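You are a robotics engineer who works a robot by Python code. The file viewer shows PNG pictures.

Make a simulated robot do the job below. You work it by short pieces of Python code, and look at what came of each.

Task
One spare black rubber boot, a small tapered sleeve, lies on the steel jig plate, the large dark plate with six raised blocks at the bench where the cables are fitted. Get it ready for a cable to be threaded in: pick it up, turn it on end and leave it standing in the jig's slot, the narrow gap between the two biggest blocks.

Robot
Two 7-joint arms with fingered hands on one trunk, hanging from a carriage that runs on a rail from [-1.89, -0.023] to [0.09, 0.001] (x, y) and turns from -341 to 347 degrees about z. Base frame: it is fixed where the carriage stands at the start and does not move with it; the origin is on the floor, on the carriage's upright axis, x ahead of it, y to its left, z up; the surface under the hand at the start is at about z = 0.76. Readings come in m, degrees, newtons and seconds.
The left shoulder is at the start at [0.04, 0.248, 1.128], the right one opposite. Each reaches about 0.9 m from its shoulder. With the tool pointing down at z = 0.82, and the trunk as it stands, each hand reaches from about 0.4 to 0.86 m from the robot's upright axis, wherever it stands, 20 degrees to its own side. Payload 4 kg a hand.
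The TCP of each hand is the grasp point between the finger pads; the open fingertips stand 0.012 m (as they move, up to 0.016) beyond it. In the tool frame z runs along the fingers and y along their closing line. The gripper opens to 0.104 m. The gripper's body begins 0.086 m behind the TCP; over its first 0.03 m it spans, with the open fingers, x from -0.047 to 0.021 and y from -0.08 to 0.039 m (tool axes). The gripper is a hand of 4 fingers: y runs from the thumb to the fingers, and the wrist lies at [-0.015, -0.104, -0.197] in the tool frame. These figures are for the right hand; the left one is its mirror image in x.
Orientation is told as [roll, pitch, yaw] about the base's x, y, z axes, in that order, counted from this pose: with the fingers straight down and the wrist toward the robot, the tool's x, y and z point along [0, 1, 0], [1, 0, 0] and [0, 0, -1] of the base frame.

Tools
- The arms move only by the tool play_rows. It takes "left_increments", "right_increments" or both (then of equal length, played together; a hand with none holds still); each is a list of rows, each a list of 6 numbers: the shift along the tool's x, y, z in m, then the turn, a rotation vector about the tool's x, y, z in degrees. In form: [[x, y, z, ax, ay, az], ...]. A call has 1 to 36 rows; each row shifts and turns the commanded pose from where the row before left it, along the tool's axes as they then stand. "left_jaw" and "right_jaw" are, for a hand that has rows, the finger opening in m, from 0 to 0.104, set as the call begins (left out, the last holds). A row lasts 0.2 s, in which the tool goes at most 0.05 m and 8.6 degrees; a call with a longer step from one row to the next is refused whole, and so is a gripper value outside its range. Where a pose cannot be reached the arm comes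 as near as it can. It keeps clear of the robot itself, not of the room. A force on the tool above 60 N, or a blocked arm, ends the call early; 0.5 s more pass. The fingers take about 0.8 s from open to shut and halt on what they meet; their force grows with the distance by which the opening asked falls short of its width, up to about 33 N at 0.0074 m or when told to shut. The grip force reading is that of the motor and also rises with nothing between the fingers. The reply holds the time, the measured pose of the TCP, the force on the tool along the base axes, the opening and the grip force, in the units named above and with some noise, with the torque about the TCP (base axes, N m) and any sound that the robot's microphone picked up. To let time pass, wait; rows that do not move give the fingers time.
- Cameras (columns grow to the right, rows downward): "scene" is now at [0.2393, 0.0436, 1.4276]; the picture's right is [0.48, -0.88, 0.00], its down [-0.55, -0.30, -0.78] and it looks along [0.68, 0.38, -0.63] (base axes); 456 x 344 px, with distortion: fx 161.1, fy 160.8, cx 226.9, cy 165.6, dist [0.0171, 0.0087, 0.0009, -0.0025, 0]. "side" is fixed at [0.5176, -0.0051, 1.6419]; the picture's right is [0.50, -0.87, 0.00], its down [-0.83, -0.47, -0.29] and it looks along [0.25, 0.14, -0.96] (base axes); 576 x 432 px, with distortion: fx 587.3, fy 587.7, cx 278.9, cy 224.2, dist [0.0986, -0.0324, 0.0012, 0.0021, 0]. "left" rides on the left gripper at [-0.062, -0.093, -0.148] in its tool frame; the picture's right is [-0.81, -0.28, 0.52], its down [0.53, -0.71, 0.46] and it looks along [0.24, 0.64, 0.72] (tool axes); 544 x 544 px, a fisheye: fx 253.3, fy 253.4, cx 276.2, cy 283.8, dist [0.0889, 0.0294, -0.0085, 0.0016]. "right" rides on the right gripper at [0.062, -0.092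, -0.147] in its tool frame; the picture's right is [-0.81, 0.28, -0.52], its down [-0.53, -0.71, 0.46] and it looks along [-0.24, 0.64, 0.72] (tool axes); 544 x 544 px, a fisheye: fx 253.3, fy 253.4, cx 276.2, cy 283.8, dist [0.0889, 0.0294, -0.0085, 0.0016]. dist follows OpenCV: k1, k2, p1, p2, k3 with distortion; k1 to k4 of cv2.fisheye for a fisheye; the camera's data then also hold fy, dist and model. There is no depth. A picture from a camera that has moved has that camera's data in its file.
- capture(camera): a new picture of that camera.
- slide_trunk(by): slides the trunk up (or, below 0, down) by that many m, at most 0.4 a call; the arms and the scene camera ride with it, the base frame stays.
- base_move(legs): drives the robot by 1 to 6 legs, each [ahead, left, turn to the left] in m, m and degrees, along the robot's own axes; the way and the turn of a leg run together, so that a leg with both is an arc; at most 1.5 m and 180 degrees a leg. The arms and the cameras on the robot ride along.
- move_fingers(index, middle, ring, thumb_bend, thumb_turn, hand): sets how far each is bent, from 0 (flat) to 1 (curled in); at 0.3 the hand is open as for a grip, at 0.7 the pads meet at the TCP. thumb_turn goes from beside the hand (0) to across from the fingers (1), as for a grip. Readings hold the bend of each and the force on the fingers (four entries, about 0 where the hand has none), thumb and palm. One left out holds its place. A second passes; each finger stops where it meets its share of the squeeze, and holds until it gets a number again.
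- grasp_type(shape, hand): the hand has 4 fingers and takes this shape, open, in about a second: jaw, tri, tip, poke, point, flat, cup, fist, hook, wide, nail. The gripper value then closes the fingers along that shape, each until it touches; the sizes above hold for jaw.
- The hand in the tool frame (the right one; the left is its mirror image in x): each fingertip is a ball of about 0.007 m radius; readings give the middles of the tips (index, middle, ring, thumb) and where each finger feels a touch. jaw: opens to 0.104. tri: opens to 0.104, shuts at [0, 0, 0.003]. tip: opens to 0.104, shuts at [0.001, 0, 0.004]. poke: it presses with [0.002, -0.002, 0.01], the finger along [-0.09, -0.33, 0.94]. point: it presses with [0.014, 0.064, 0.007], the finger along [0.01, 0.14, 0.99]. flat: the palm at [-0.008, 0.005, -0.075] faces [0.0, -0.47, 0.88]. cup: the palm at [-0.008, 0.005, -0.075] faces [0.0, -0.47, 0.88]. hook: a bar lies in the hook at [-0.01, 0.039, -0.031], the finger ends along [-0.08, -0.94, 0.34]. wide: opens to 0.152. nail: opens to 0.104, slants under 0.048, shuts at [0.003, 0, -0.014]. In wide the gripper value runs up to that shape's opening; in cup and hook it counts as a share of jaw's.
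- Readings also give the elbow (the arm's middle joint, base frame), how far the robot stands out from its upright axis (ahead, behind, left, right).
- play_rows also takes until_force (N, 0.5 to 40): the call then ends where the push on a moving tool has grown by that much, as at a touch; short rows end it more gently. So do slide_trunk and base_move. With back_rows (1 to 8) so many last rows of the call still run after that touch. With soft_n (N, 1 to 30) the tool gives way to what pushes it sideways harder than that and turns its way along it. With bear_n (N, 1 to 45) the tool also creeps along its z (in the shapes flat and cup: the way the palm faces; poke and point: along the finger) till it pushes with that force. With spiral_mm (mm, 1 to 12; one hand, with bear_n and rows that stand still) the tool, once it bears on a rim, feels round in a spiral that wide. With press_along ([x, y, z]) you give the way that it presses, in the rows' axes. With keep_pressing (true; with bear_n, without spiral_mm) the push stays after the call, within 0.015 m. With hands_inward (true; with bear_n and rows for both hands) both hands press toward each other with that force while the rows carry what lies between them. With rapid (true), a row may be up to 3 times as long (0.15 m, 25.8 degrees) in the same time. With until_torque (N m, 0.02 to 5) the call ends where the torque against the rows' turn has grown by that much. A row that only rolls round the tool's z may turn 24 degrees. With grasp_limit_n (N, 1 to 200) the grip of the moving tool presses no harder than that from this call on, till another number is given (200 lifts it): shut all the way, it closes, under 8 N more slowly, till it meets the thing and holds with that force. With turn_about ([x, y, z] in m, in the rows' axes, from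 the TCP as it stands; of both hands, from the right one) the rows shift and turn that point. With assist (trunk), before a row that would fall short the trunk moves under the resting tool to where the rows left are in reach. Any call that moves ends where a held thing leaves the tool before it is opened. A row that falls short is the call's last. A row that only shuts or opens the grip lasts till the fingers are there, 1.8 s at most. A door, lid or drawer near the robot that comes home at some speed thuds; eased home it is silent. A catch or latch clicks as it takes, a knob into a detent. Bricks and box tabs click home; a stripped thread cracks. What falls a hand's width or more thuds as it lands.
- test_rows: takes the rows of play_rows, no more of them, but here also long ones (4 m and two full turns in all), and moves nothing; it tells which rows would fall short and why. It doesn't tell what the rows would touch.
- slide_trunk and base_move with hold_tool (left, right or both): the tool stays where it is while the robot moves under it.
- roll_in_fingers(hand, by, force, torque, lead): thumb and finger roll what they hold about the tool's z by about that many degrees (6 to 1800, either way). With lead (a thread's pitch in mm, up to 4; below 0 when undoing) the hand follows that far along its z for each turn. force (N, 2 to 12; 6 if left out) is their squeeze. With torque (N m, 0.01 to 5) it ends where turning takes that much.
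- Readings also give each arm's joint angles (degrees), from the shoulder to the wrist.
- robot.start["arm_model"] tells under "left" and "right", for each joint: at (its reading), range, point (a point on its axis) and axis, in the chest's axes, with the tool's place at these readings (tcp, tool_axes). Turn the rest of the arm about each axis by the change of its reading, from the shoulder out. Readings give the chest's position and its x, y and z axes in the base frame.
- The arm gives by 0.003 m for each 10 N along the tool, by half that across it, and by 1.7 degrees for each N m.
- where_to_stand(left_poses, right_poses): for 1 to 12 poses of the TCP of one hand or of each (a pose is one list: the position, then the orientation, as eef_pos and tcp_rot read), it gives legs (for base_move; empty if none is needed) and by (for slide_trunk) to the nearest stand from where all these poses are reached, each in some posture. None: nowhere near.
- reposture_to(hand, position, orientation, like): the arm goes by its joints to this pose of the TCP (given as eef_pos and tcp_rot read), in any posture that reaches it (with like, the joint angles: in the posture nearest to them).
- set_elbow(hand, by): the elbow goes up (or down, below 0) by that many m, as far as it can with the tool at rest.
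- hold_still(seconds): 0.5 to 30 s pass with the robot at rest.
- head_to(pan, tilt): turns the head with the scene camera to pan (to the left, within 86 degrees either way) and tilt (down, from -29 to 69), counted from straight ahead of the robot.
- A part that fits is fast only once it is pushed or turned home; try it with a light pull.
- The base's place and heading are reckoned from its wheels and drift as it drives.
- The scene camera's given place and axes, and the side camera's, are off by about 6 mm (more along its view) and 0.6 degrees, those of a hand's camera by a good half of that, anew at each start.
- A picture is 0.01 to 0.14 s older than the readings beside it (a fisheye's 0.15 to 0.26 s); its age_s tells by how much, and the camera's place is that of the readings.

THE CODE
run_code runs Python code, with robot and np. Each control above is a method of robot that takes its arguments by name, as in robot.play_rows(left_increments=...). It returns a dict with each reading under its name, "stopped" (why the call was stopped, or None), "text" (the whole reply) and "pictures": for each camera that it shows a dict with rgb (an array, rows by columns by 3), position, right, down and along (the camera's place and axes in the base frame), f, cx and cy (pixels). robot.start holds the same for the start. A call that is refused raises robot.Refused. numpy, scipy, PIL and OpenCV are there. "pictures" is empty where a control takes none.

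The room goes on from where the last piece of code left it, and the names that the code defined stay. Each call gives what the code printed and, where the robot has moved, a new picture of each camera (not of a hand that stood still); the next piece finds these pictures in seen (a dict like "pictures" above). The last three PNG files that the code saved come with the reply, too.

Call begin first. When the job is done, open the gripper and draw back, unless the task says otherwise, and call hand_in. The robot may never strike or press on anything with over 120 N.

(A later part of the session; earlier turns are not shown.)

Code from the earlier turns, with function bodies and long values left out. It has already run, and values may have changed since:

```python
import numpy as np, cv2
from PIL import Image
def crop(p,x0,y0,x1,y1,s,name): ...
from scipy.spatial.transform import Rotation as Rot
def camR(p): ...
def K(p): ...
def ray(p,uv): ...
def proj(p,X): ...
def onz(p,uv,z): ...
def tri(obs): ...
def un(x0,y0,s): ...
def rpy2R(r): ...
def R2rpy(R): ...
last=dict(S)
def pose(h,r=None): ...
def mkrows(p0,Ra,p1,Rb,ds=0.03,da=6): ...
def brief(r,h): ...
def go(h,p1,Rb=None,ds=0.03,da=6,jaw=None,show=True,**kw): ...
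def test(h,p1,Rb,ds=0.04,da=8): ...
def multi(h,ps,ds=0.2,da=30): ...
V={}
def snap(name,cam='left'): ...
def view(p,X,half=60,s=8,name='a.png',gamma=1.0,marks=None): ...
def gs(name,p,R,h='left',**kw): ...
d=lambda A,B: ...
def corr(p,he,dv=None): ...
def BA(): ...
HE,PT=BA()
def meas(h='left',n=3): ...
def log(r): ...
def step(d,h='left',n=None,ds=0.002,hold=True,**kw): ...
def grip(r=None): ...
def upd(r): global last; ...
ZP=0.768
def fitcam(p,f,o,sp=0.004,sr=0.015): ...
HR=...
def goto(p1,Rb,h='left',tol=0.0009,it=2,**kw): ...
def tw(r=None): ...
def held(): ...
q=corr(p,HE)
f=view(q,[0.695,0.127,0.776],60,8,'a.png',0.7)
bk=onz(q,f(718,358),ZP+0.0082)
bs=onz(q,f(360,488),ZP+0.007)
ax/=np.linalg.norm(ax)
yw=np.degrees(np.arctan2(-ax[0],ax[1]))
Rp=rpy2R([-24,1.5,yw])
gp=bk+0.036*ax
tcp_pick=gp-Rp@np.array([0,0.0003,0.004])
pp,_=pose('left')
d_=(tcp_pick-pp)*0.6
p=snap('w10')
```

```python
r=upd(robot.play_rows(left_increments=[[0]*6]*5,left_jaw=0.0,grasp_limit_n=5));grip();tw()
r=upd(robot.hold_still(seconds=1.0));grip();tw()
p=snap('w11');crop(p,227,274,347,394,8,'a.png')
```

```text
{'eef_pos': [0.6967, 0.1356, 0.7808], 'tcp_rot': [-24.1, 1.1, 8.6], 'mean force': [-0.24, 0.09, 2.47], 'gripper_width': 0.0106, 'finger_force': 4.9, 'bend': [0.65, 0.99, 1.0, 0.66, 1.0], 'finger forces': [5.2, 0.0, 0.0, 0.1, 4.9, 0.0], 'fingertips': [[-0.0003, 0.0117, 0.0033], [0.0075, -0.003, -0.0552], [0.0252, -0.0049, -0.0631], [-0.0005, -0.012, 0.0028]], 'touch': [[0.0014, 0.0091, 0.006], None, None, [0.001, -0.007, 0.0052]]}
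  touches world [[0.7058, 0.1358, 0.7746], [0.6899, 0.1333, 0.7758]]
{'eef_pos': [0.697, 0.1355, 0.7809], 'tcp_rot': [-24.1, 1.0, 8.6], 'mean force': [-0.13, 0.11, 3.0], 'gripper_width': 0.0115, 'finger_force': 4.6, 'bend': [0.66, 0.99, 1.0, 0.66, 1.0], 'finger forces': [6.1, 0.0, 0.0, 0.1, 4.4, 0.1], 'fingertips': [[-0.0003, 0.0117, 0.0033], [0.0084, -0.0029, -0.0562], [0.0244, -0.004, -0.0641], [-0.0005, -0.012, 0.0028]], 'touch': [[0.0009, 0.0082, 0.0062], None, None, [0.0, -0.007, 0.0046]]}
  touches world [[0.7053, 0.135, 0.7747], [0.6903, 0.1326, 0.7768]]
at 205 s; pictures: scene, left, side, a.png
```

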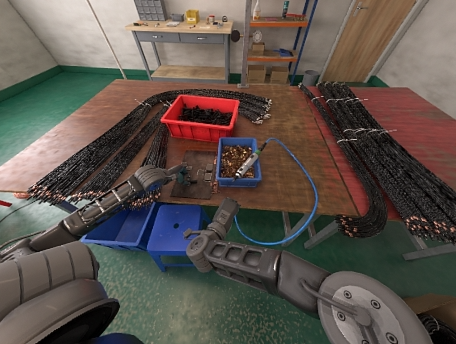

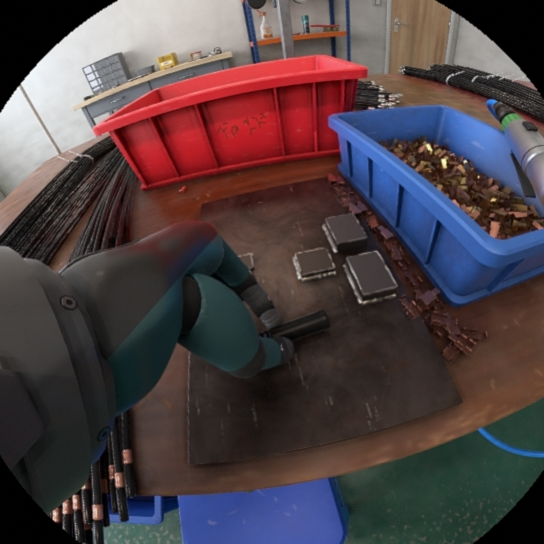

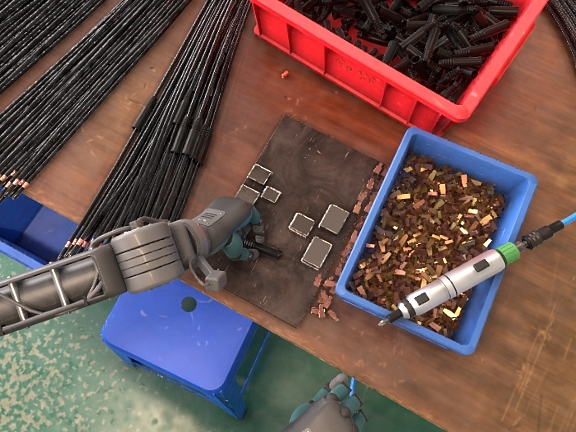

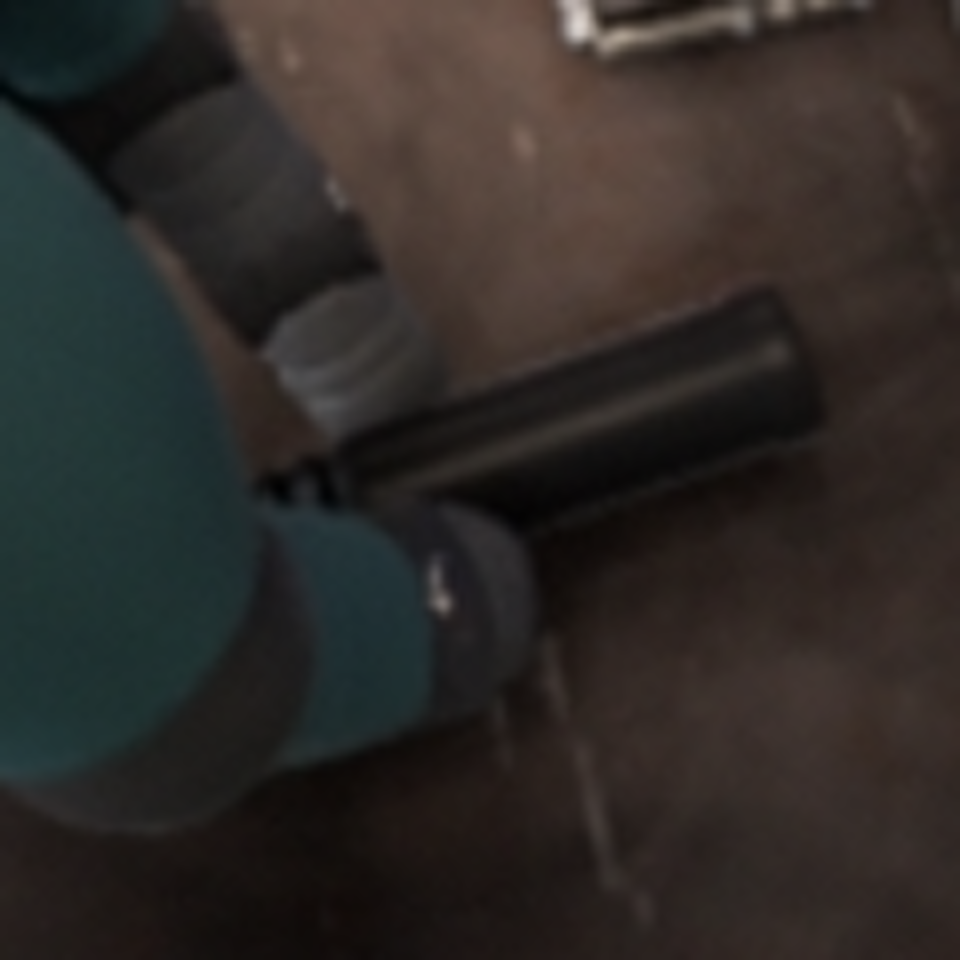

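```python
r=step([0,0,0.024],ds=0.002);held()
r=upd(robot.hold_still(seconds=1.0));held();grip()
p=snap('w12');crop(p,227,274,347,394,8,'a.png')
p=snap('r5','right')
view(corr(p,HR),pose('left')[0],50,10,'b.png',0.7)
```

```text
stop: None | pos [0.6974, 0.1359, 0.8027] [-24.1, 1.1, 8.6] F [-0.04, -0.07, -0.13] w 0.0102 ff [1.9, 0.0, 0.0, 0.0, 1.7, 0.0] [[-0.0007, 0.0063, 0.004], None, None, [0.0015, -0.0071, 0.0055]]
   t 208.7 ff [1.9, 0.0, 0.0, 0.0, 1.7, 0.0] touch [[-0.0007, 0.0063, 0.004], None, None, [0.0015, -0.0071, 0.0055]]
   t 209.7 ff [2.5, 0.0, 0.0, 0.0, 2.3, 0.1] touch [[-0.0009, 0.007, 0.0038], None, None, [-0.0001, -0.006, 0.0049]]
{'eef_pos': [0.6974, 0.136, 0.8027], 'tcp_rot': [-24.1, 1.1, 8.6], 'mean force': [0.09, 0.09, 0.2], 'gripper_width': 0.0096, 'finger_force': 3.1, 'bend': [0.65, 0.97, 0.99, 0.67, 1.0], 'finger forces': [2.5, 0.0, 0.0, 0.0, 2.3, 0.1], 'fingertips': [[-0.0012, 0.0126, 0.0037], [0.0078, -0.0026, -0.0526], [0.0247, -0.0045, -0.0615], [-0.0011, -0.0116, 0.0031]], 'touch': [[-0.0009, 0.007, 0.0038], None, None, [-0.0001, -0.006, 0.0049]]}
b.png crop 0 134 10
at 210 s; pictures: scene, left, side, a.png, b.png
```

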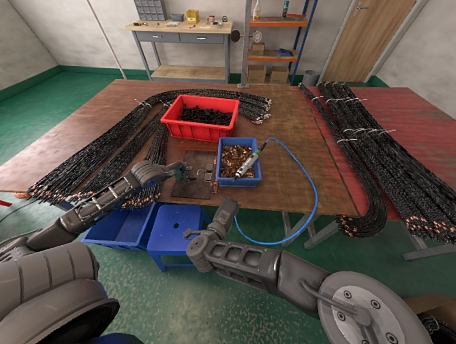

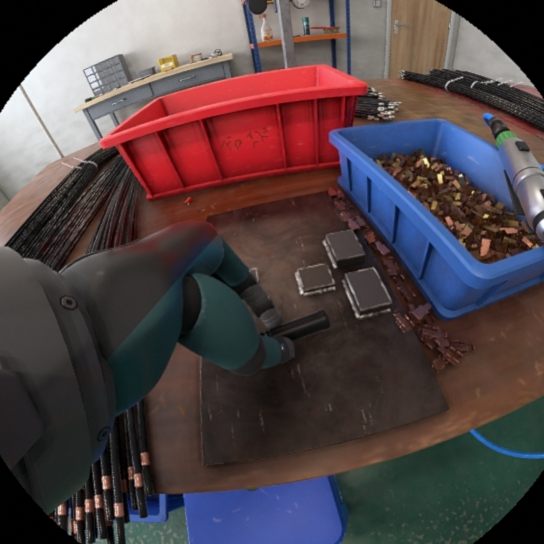

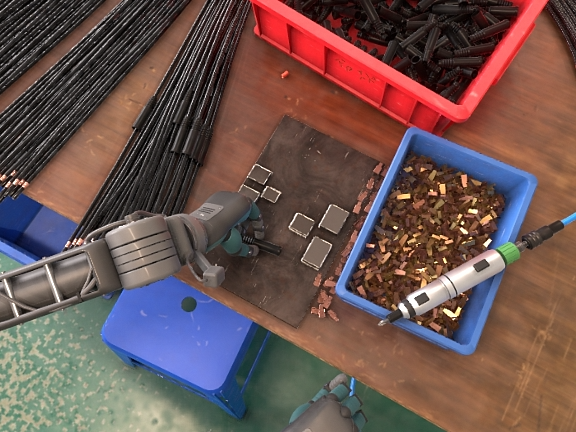

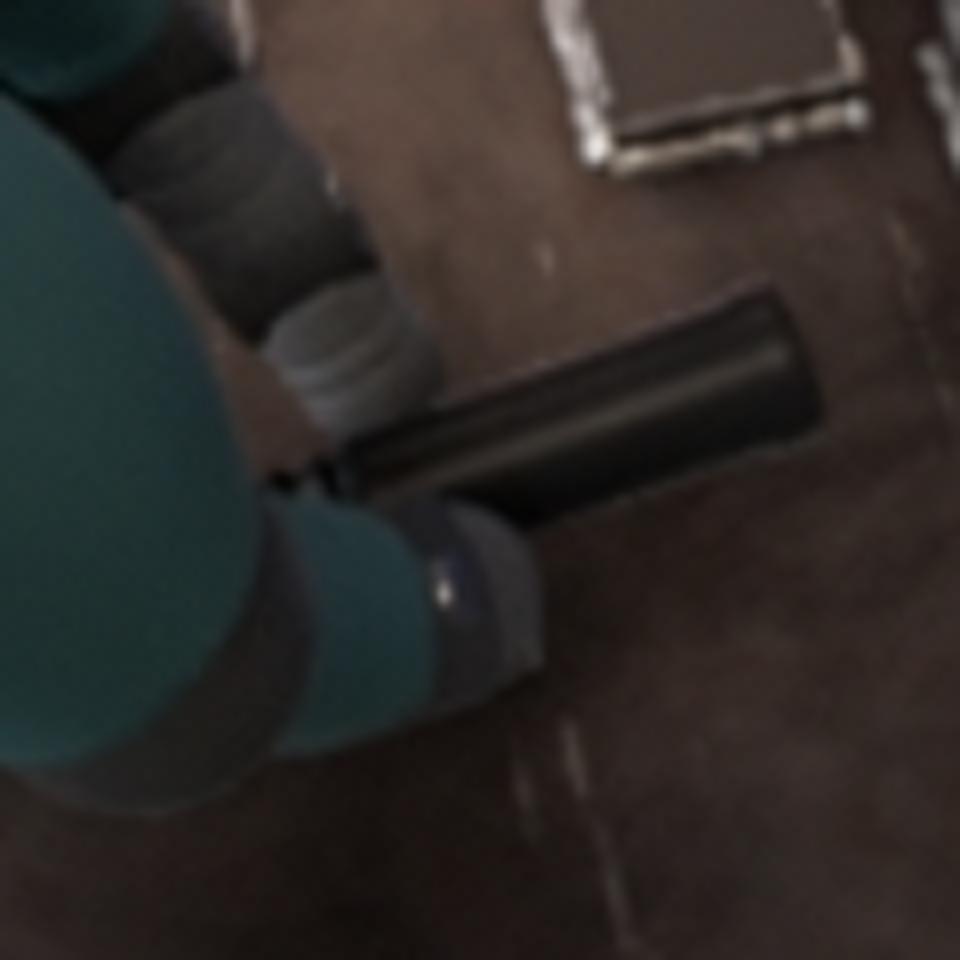

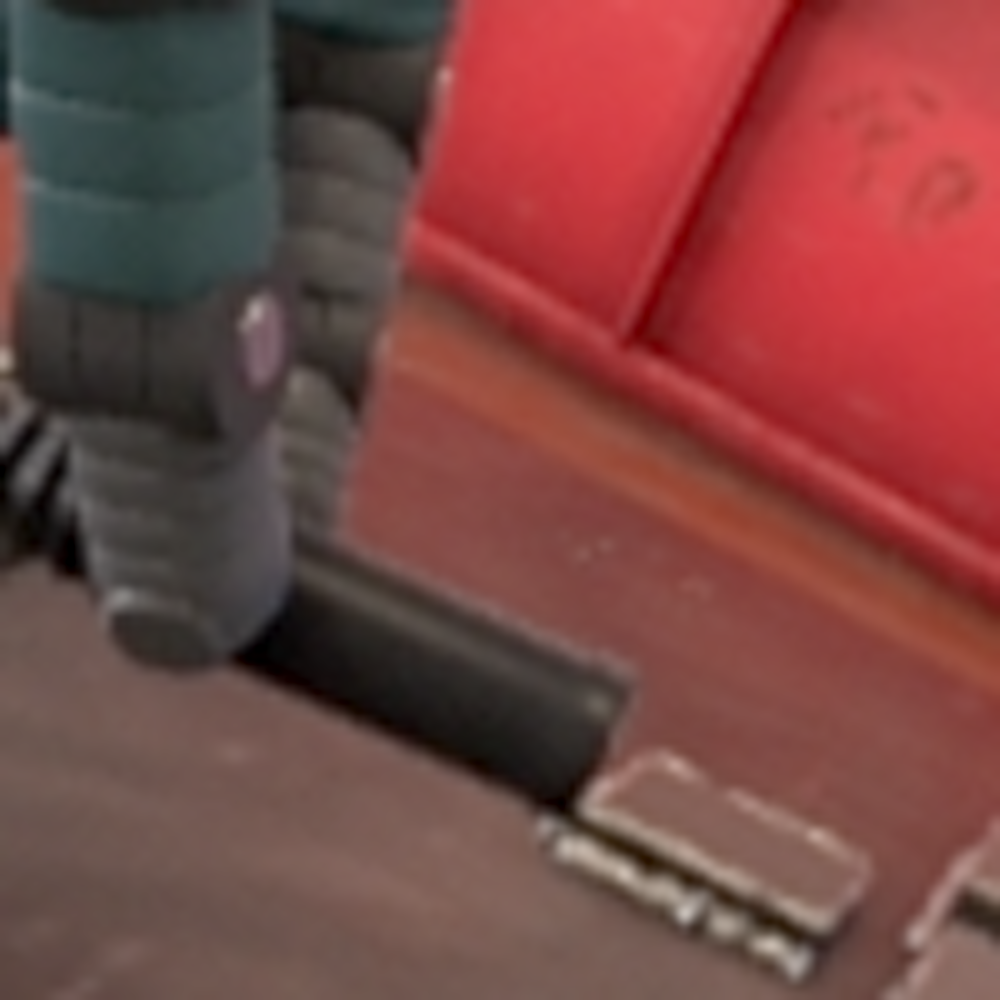

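```python
HR=fitcam(V['r4'],un(61,173,10),dict(B1nL=(352,498),B1nR=(582,605),B2fL=(340,535),B2fR=(572,645),B2nL=(268,650),B2nR=(532,765),B3fL=(45,360),B3fR=(265,472),B3nR=(228,540)))
def axis(views):
    # views: (camera, foot centre px, px further up on the centre line)
    ns=[]
    for p,e,m in views:
        n=np.cross(ray(p,e)[1],ray(p,m)[1]);ns.append(n/np.linalg.norm(n))
    d=np.linalg.svd(np.array(ns))[2][-1]
    E,err=tri([(p,e) for p,e,m in views])
    p,e,m=views[0]
    if np.dot(proj(p,E+0.02*d)[0]-proj(p,E)[0],np.array(m)-np.array(e))<0:d=-d
    return E,d,err
fl=un(227,274,8);fr=un(0,134,10)
E,d,err=axis([(corr(V['w12'],HE),fl(796,352),fl(507,459)),(corr(V['r5'],HR),fr(603,742),fr(290,600))])
pp,RR=V['w12']['left_pose'];Et=RR.T@(E-pp);dt=RR.T@d
print('world',E,d,err,'tool',Et,dt,'nearest to TCP',Et-dt*(Et@dt), 'len',-(Et@dt))
for i in range(3):
    r=upd(robot.hold_still(seconds=1.0));held()
```

```text
fit [-0.0002 -0.0038 -0.0073] [ 0.0082 -0.0923 -0.4283] rms px 0.7665213175097434
world [0.7044 0.0978 0.7971] [-0.1721  0.9851 -0.004 ] [0.0003, 0.0003] tool [-0.0332  0.0013  0.0209] [ 0.9144 -0.0228 -0.4041] nearest to TCP [0.0023 0.0004 0.0053] len 0.038818912469314064
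   t 210.7 ff [2.5, 0.1, 0.1, 0.0, 2.2, 0.1] touch [[-0.0013, 0.0069, 0.0039], None, None, [-0.0004, -0.0057, 0.0049]]
   t 211.7 ff [2.5, 0.0, 0.0, 0.0, 2.3, 0.0] touch [[-0.0008, 0.0075, 0.0042], None, None, [0.0, -0.0068, 0.0053]]
   t 212.7 ff [2.5, 0.0, 0.1, 0.0, 2.3, 0.1] touch [[-0.0011, 0.007, 0.004], None, None, [-0.0002, -0.0057, 0.0052]]
at 213 s; pictures: scene, side
```

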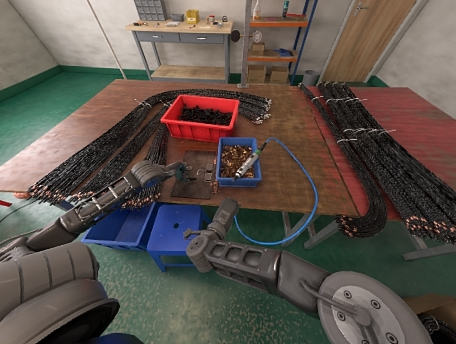

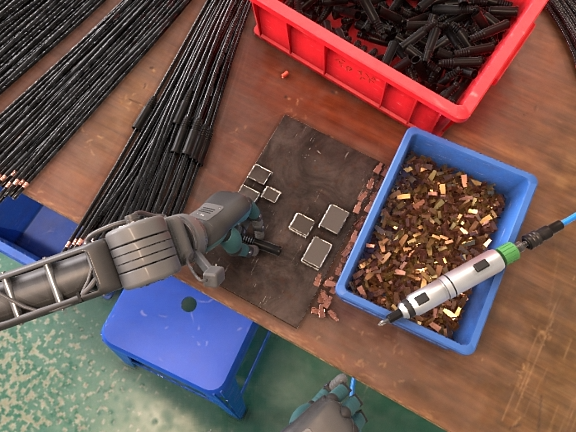

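```python
def upright(dt,yaw=-125):
    Rn=rpy2R([66,0,yaw]);v=Rn@dt;c=np.cross(v,[0,0,1.]);a_=np.arcsin(np.linalg.norm(c))
    return Rot.from_rotvec(c/np.linalg.norm(c)*a_).as_matrix()@Rn
Rpl=upright(dt);print(R2rpy(Rpl))
SL=(PT['B1nL']+PT['B1nR']+PT['B2fL']+PT['B2fR'])/4;print('slot',SL)
r=go('left',[0.715,0.125,0.835],[-24,1,8.6],ds=0.006);ok=held()
if ok:
    r=go('left',[0.745,0.105,0.84],[20,0,-62],ds=0.008,da=4);ok=held() and not r['stopped']
if ok:
    tgt=np.array([SL[0],SL[1]+0.012,0.800])-Rpl@Et;print(tgt)
    r=go('left',tgt,Rpl,ds=0.008,da=4);ok=held()
r=upd(robot.hold_still(seconds=0.6));print(r['left_elbow'],r['left_joint angles'])
def look(n):
    p=snap('L'+n);pr=snap('R'+n,'right');pp,RR=p['left_pose'];E=pp+RR@Et
    ms=list(PT.values())+[E,E+0.02*RR@dt]
    fl=view(corr(p,HE),E,50,10,'a.png',0.7,marks=ms);fr=view(corr(pr,HR),E,40,12,'b.png',0.7,marks=ms)
    print('foot predicted',E,'axis',RR@dt);return fl,fr
fl,fr=look('1')
```

```text
[  66.1566    1.308  -124.9982]
slot [0.765  0.0496 0.7798]
t 214.5 stopped None left pos [0.7151, 0.1236, 0.8367] rot [-24.1, 1.1, 8.6] F [1.2, 0.7, 0.5] w 0.0086 ff 3.1
   t 214.5 ff [2.8, 0.0, 0.0, 0.1, 2.4, 0.0] touch [[-0.0021, 0.0074, 0.0054], None, None, [-0.0004, -0.0066, 0.0062]]
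t 219.1 stopped None left pos [0.7447, 0.1064, 0.8396] rot [20.0, -0.1, -62.1] F [-0.1, 0.8, 0.4] w 0.0086 ff 2.9
   t 219.1 ff [2.7, 0.0, 0.0, 0.0, 2.4, 0.1] touch [[-0.0017, 0.0062, 0.0048], None, None, [-0.0008, -0.0064, 0.0056]]
[0.7606 0.0653 0.8388]
t 223.6 stopped None left pos [0.7614, 0.0633, 0.838] rot [66.2, 1.3, -125.1] F [0.2, -0.2, 0.2] w 0.0063 ff 2.8
   t 223.6 ff [2.6, 0.1, 0.0, 0.0, 2.7, 0.1] touch [[-0.0019, 0.006, 0.0063], None, None, [-0.0002, -0.0046, 0.0051]]
[0.3649, 0.4109, 0.9346] [-29.8, 47.2, 29.8, 105.3, 113.3, -47.3, -142.9]
a.png crop 275 269 10
b.png crop 67 171 12
foot predicted [0.7658 0.06   0.7993] axis [-0.0005  0.0005  1.    ]
at 224 s; pictures: scene, left, side, a.png, b.png
```

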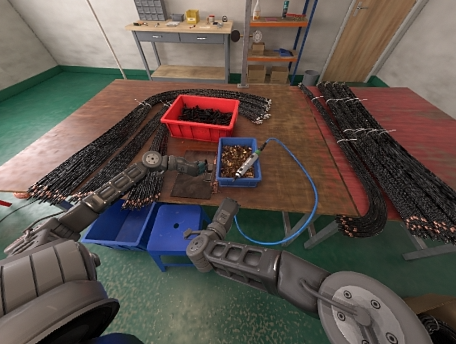

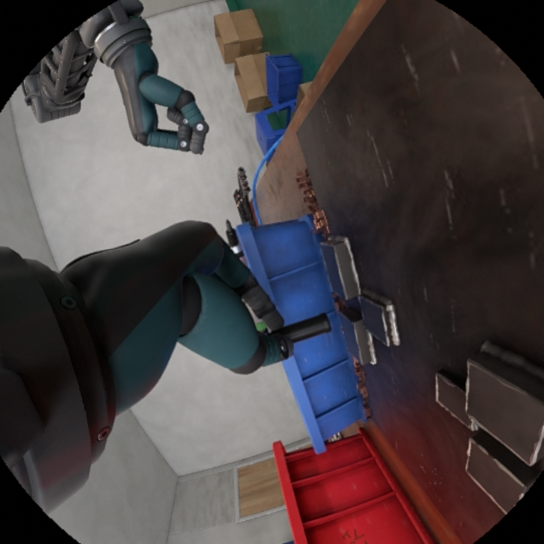

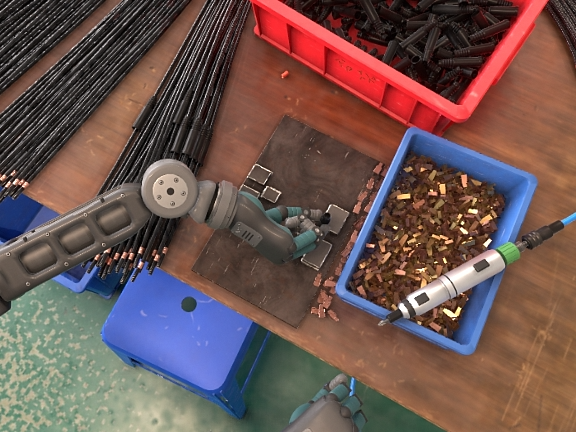

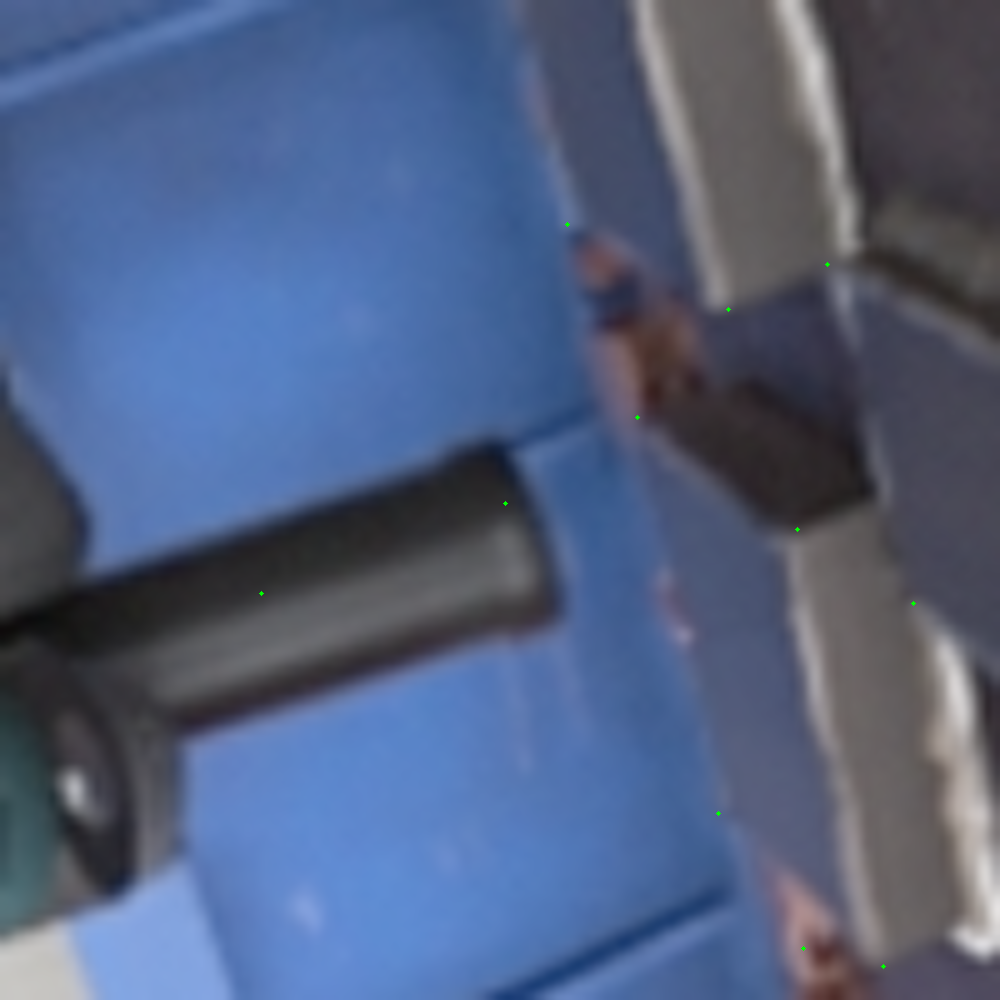

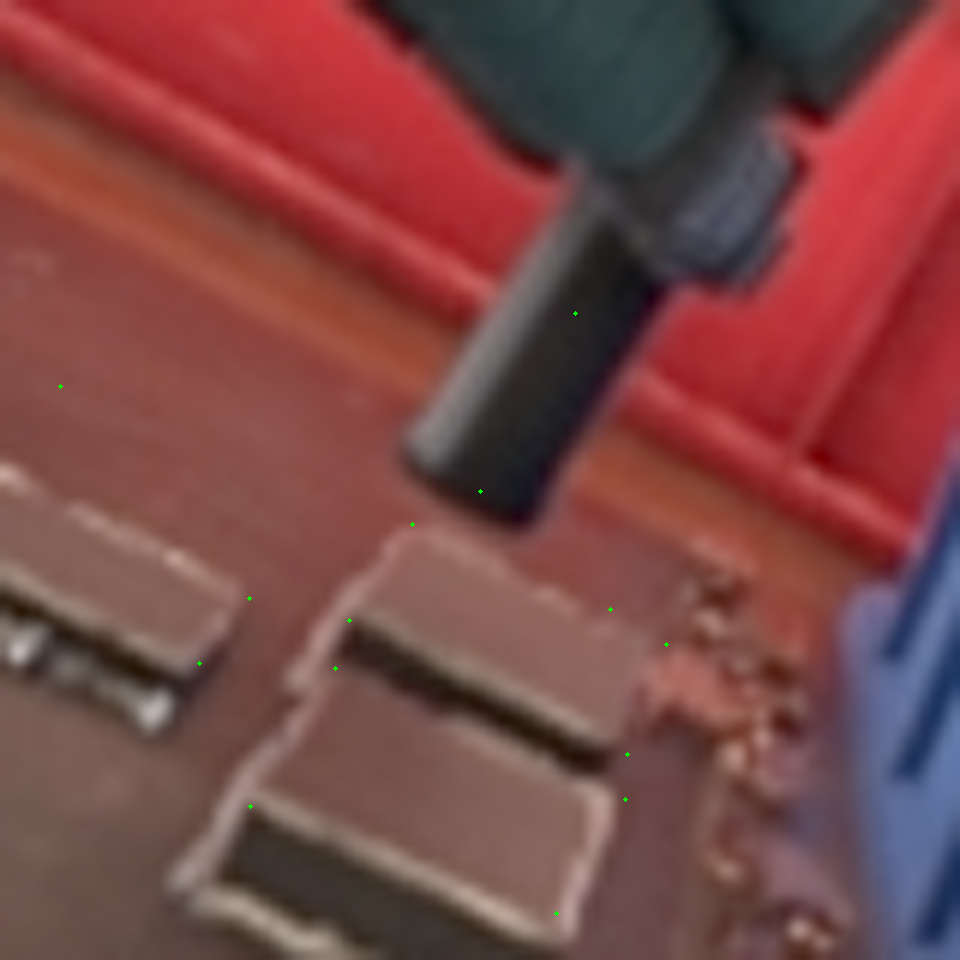

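```python
E,d,err=axis([(corr(V['L1'],HE),fl(527,530),fl(227,631)),(corr(V['R1'],HR),fr(466,490),fr(605,247))])
pp,RR=V['L1']['left_pose'];Et2=RR.T@(E-pp);dt2=RR.T@d
print('world',E,d,err,'tool',Et2,dt2,'nearest to TCP',Et2-dt2*(Et2@dt2), 'len',-(Et2@dt2))
print('before',Et,dt,Et-dt*(Et@dt))
print(last['left_fingertips'],last['left_touch'],last['left_bend'])
Image.fromarray(np.hstack([cv2.resize(V[n]['rgb'][295:375,245:345],None,fx=6,fy=6,interpolation=cv2.INTER_CUBIC) for n in('w12','L1')])).save('a.png')
```

```text
world [0.768  0.0613 0.7983] [-0.0237 -0.021   0.9995] [0.0002, 0.0002] tool [-0.0337 -0.0009  0.0224] [ 0.9119  0.0082 -0.4103] nearest to TCP [ 0.0027 -0.0006  0.006 ] len 0.03990138718516534
before [-0.0332  0.0013  0.0209] [ 0.9144 -0.0228 -0.4041] [0.0023 0.0004 0.0053]
[[-0.0014, 0.0113, 0.0056], [0.0078, -0.0026, -0.0526], [0.0247, -0.0045, -0.0615], [-0.0013, -0.0111, 0.0032]] [[-0.0011, 0.0064, 0.0058], None, None, [0.0005, -0.005, 0.0049]] [0.65, 0.97, 0.99, 0.67, 1.0]
at 224 s; pictures: a.png
```

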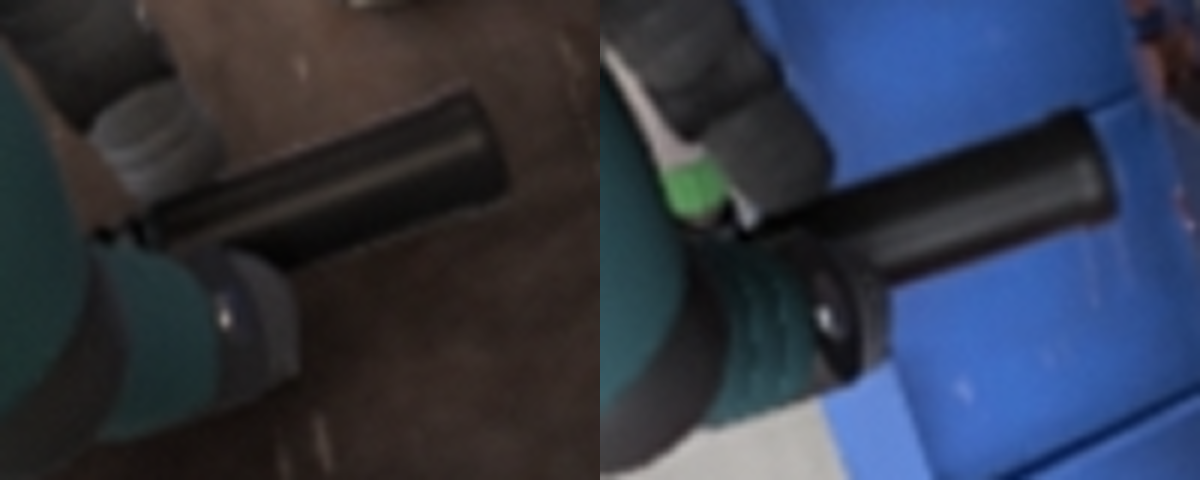

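```python
Et,dt=Et2,dt2
Rpl=upright(dt);print(R2rpy(Rpl))
tgt=np.array([SL[0],SL[1]+0.001,0.7855])-Rpl@Et;print(tgt)
r=go('left',tgt,Rpl,ds=0.003,da=1);r=upd(robot.hold_still(seconds=0.5));held()
fl,fr=look('2')
```

```text
[  65.7763   -0.4672 -124.9991]
[0.7593 0.0539 0.8254]
t 225.6 stopped None left pos [0.759, 0.0545, 0.8248] rot [65.7, -0.5, -124.9] F [-0.1, -0.5, 0.2] w 0.0063 ff 3.1
   t 226.1 ff [2.6, 0.1, 0.1, 0.1, 2.6, 0.1] touch [[-0.0012, 0.0071, 0.0059], None, None, [-0.0005, -0.005, 0.005]]
a.png crop 278 270 10
b.png crop 67 186 12
foot predicted [0.7646 0.0515 0.7846] axis [ 0.0014 -0.0003  1.    ]
at 226 s; pictures: scene, left, side, a.png, b.png
```

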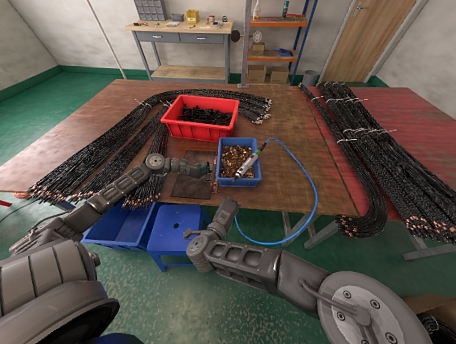

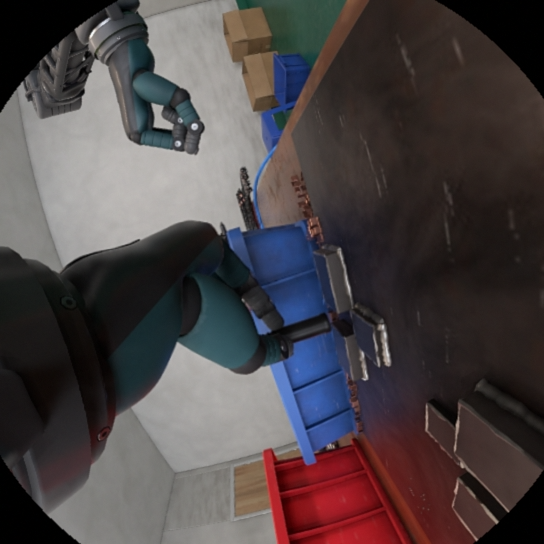

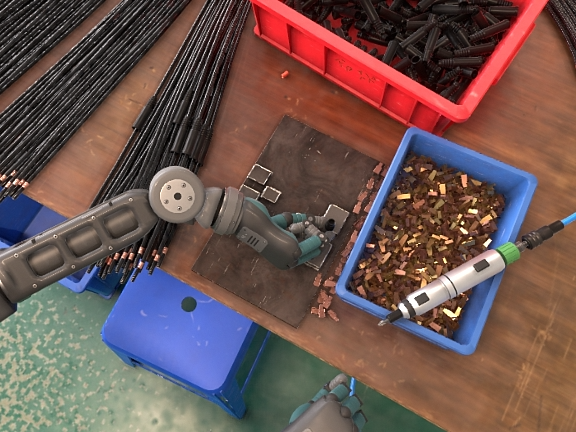

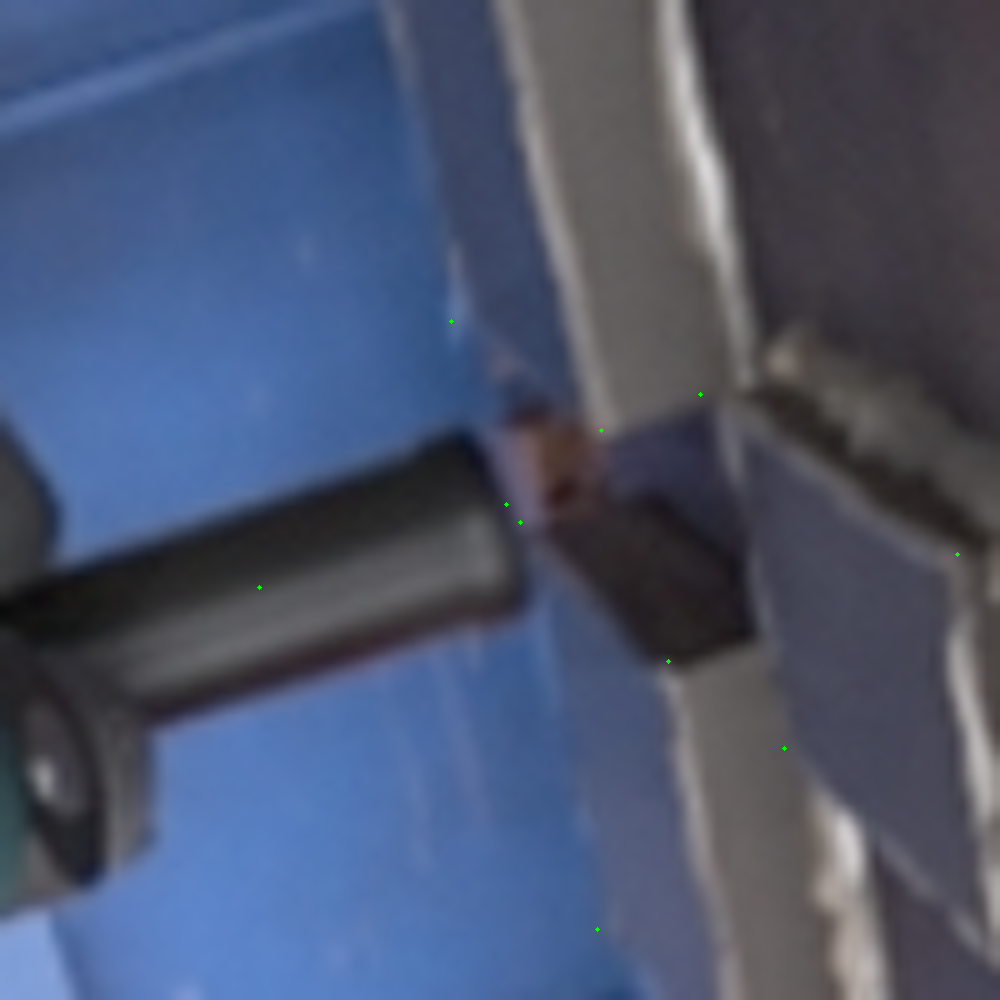

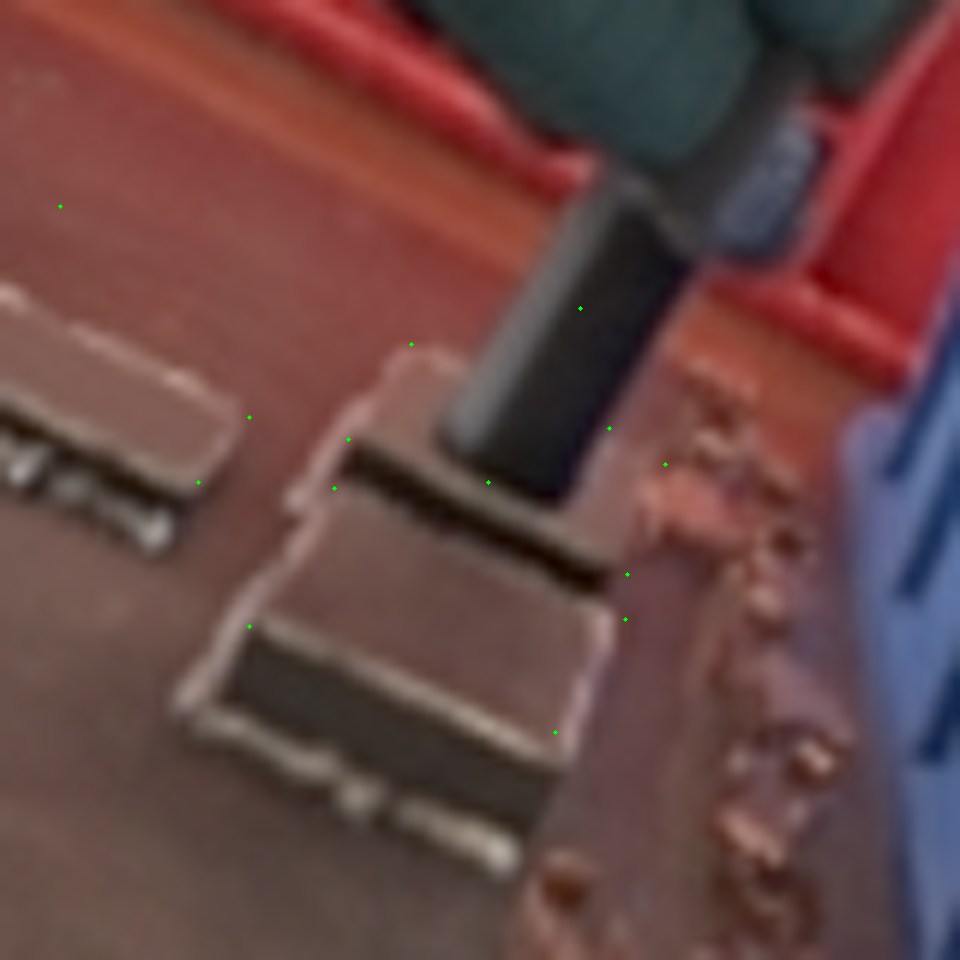

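```python
r=step([0.0002,0,-0.011],ds=0.0012,until_force=1.5);held()
fl,fr=look('3')
```

```text
stop: None | pos [0.7591, 0.055, 0.8147] [65.7, -0.5, -125.0] F [0.0, 0.09, -0.33] w 0.0063 ff [2.6, 0.0, 0.0, 0.0, 2.6, 0.1] [[-0.0003, 0.0063, 0.006], None, None, [0.0007, -0.005, 0.0052]]
   t 229.1 ff [2.6, 0.0, 0.0, 0.0, 2.6, 0.1] touch [[-0.0003, 0.0063, 0.006], None, None, [0.0007, -0.005, 0.0052]]
a.png crop 276 271 10
b.png crop 63 193 12
foot predicted [0.7648 0.0517 0.7748] axis [ 0.0014 -0.0003  1.    ]
at 229 s; pictures: scene, left, side, a.png, b.png
```

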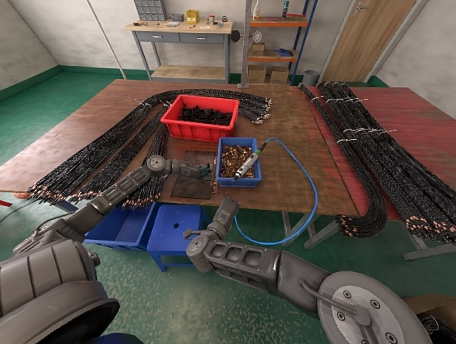

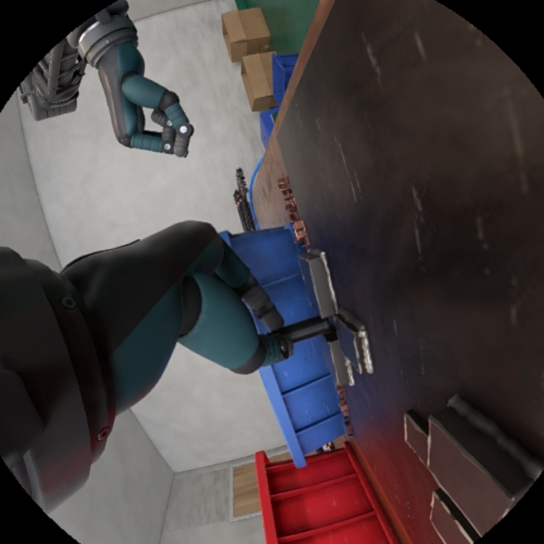

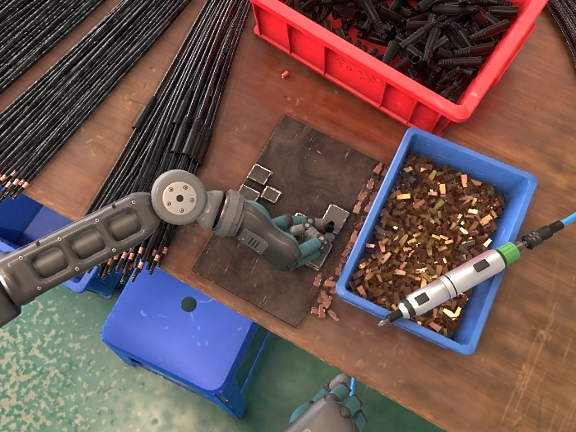

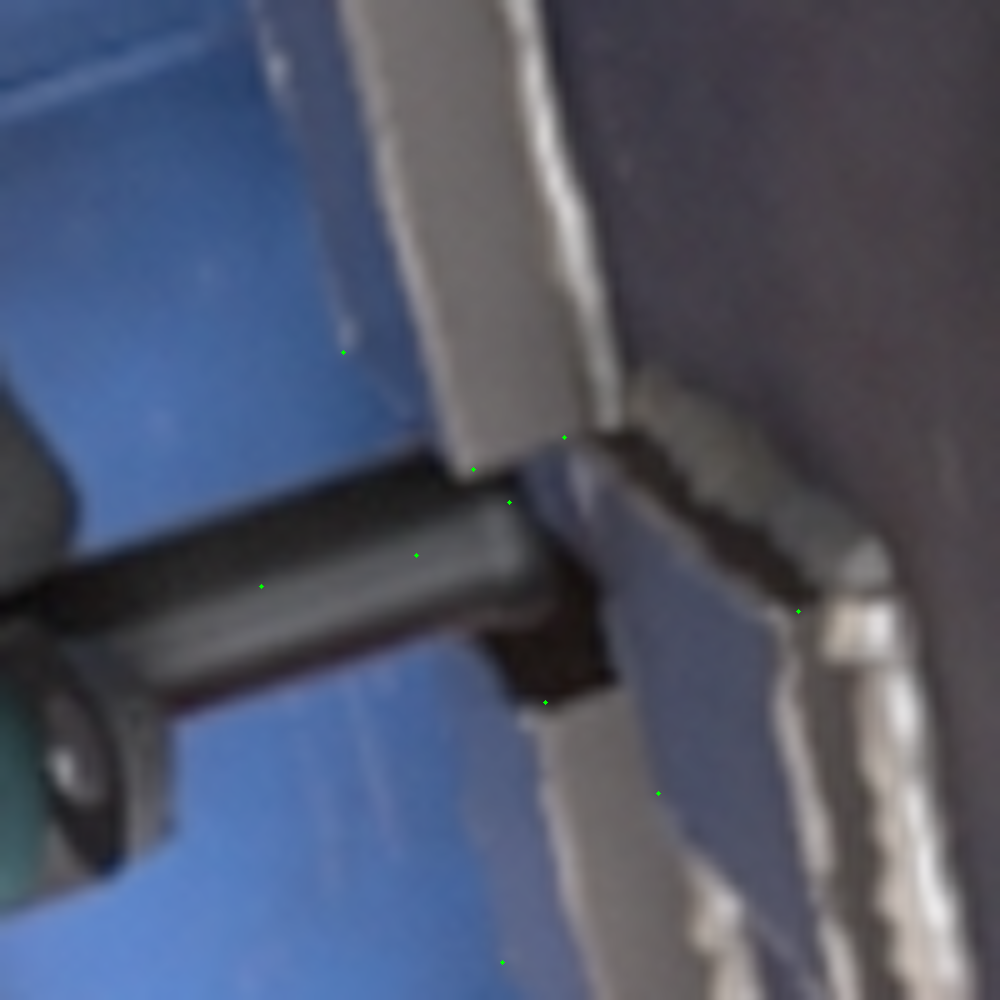

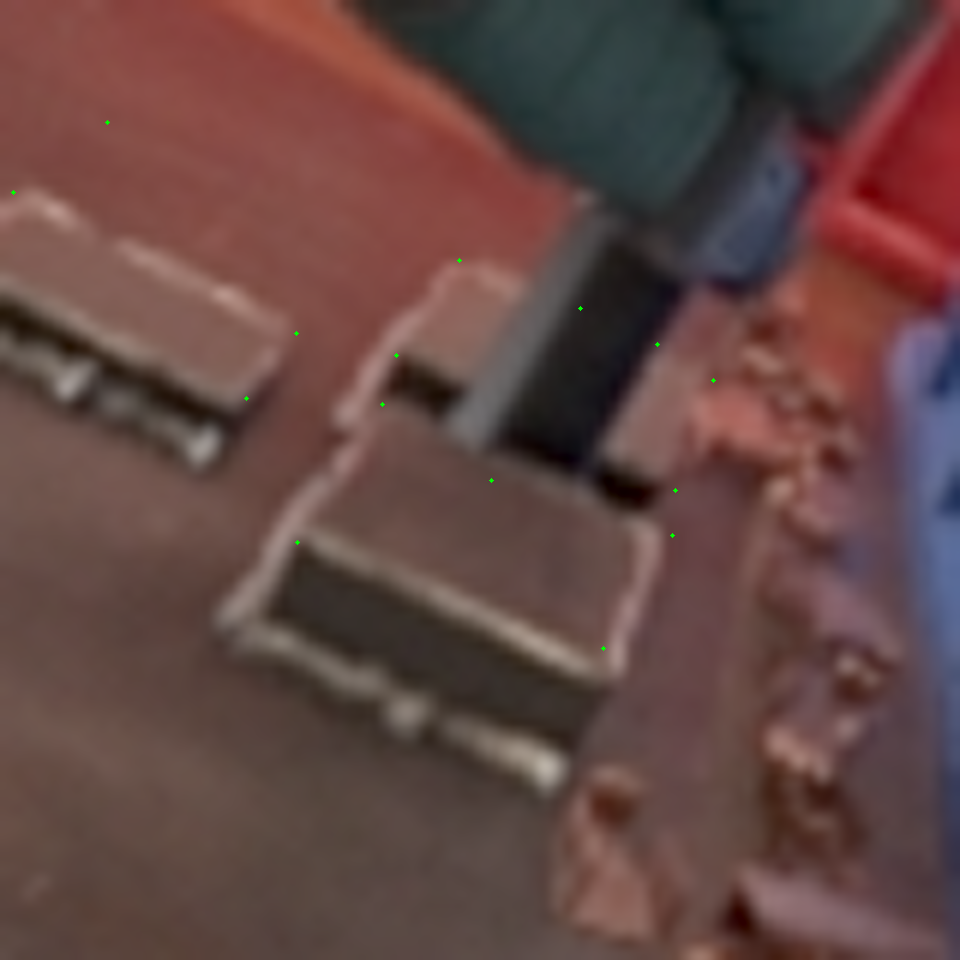

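```python
r=step([0,0,-0.0095],ds=0.0006,until_force=1.2);held()
fl,fr=look('4')
```

```text
stop: stopped in row 13 (left hand): the force on the tool changed by as much as was asked; the commanded pose now lies on the row's line, as far along as the tool got | pos [0.7592, 0.0547, 0.8088] [65.7, -0.5, -125.0] F [0.04, 0.11, 1.47] w 0.0063 ff [2.7, 0.0, 0.1, 0.0, 2.8, 0.0] [[0.0004, 0.0069, 0.006], None, None, [0.0004, -0.0045, 0.0049]]
   t 232.9 ff [2.7, 0.0, 0.1, 0.0, 2.8, 0.0] touch [[0.0004, 0.0069, 0.006], None, None, [0.0004, -0.0045, 0.0049]]
a.png crop 277 272 10
b.png crop 62 197 12
foot predicted [0.7649 0.0514 0.7689] axis [ 0.0014 -0.0003  1.    ]
at 233 s; pictures: scene, left, side, a.png, b.png
```

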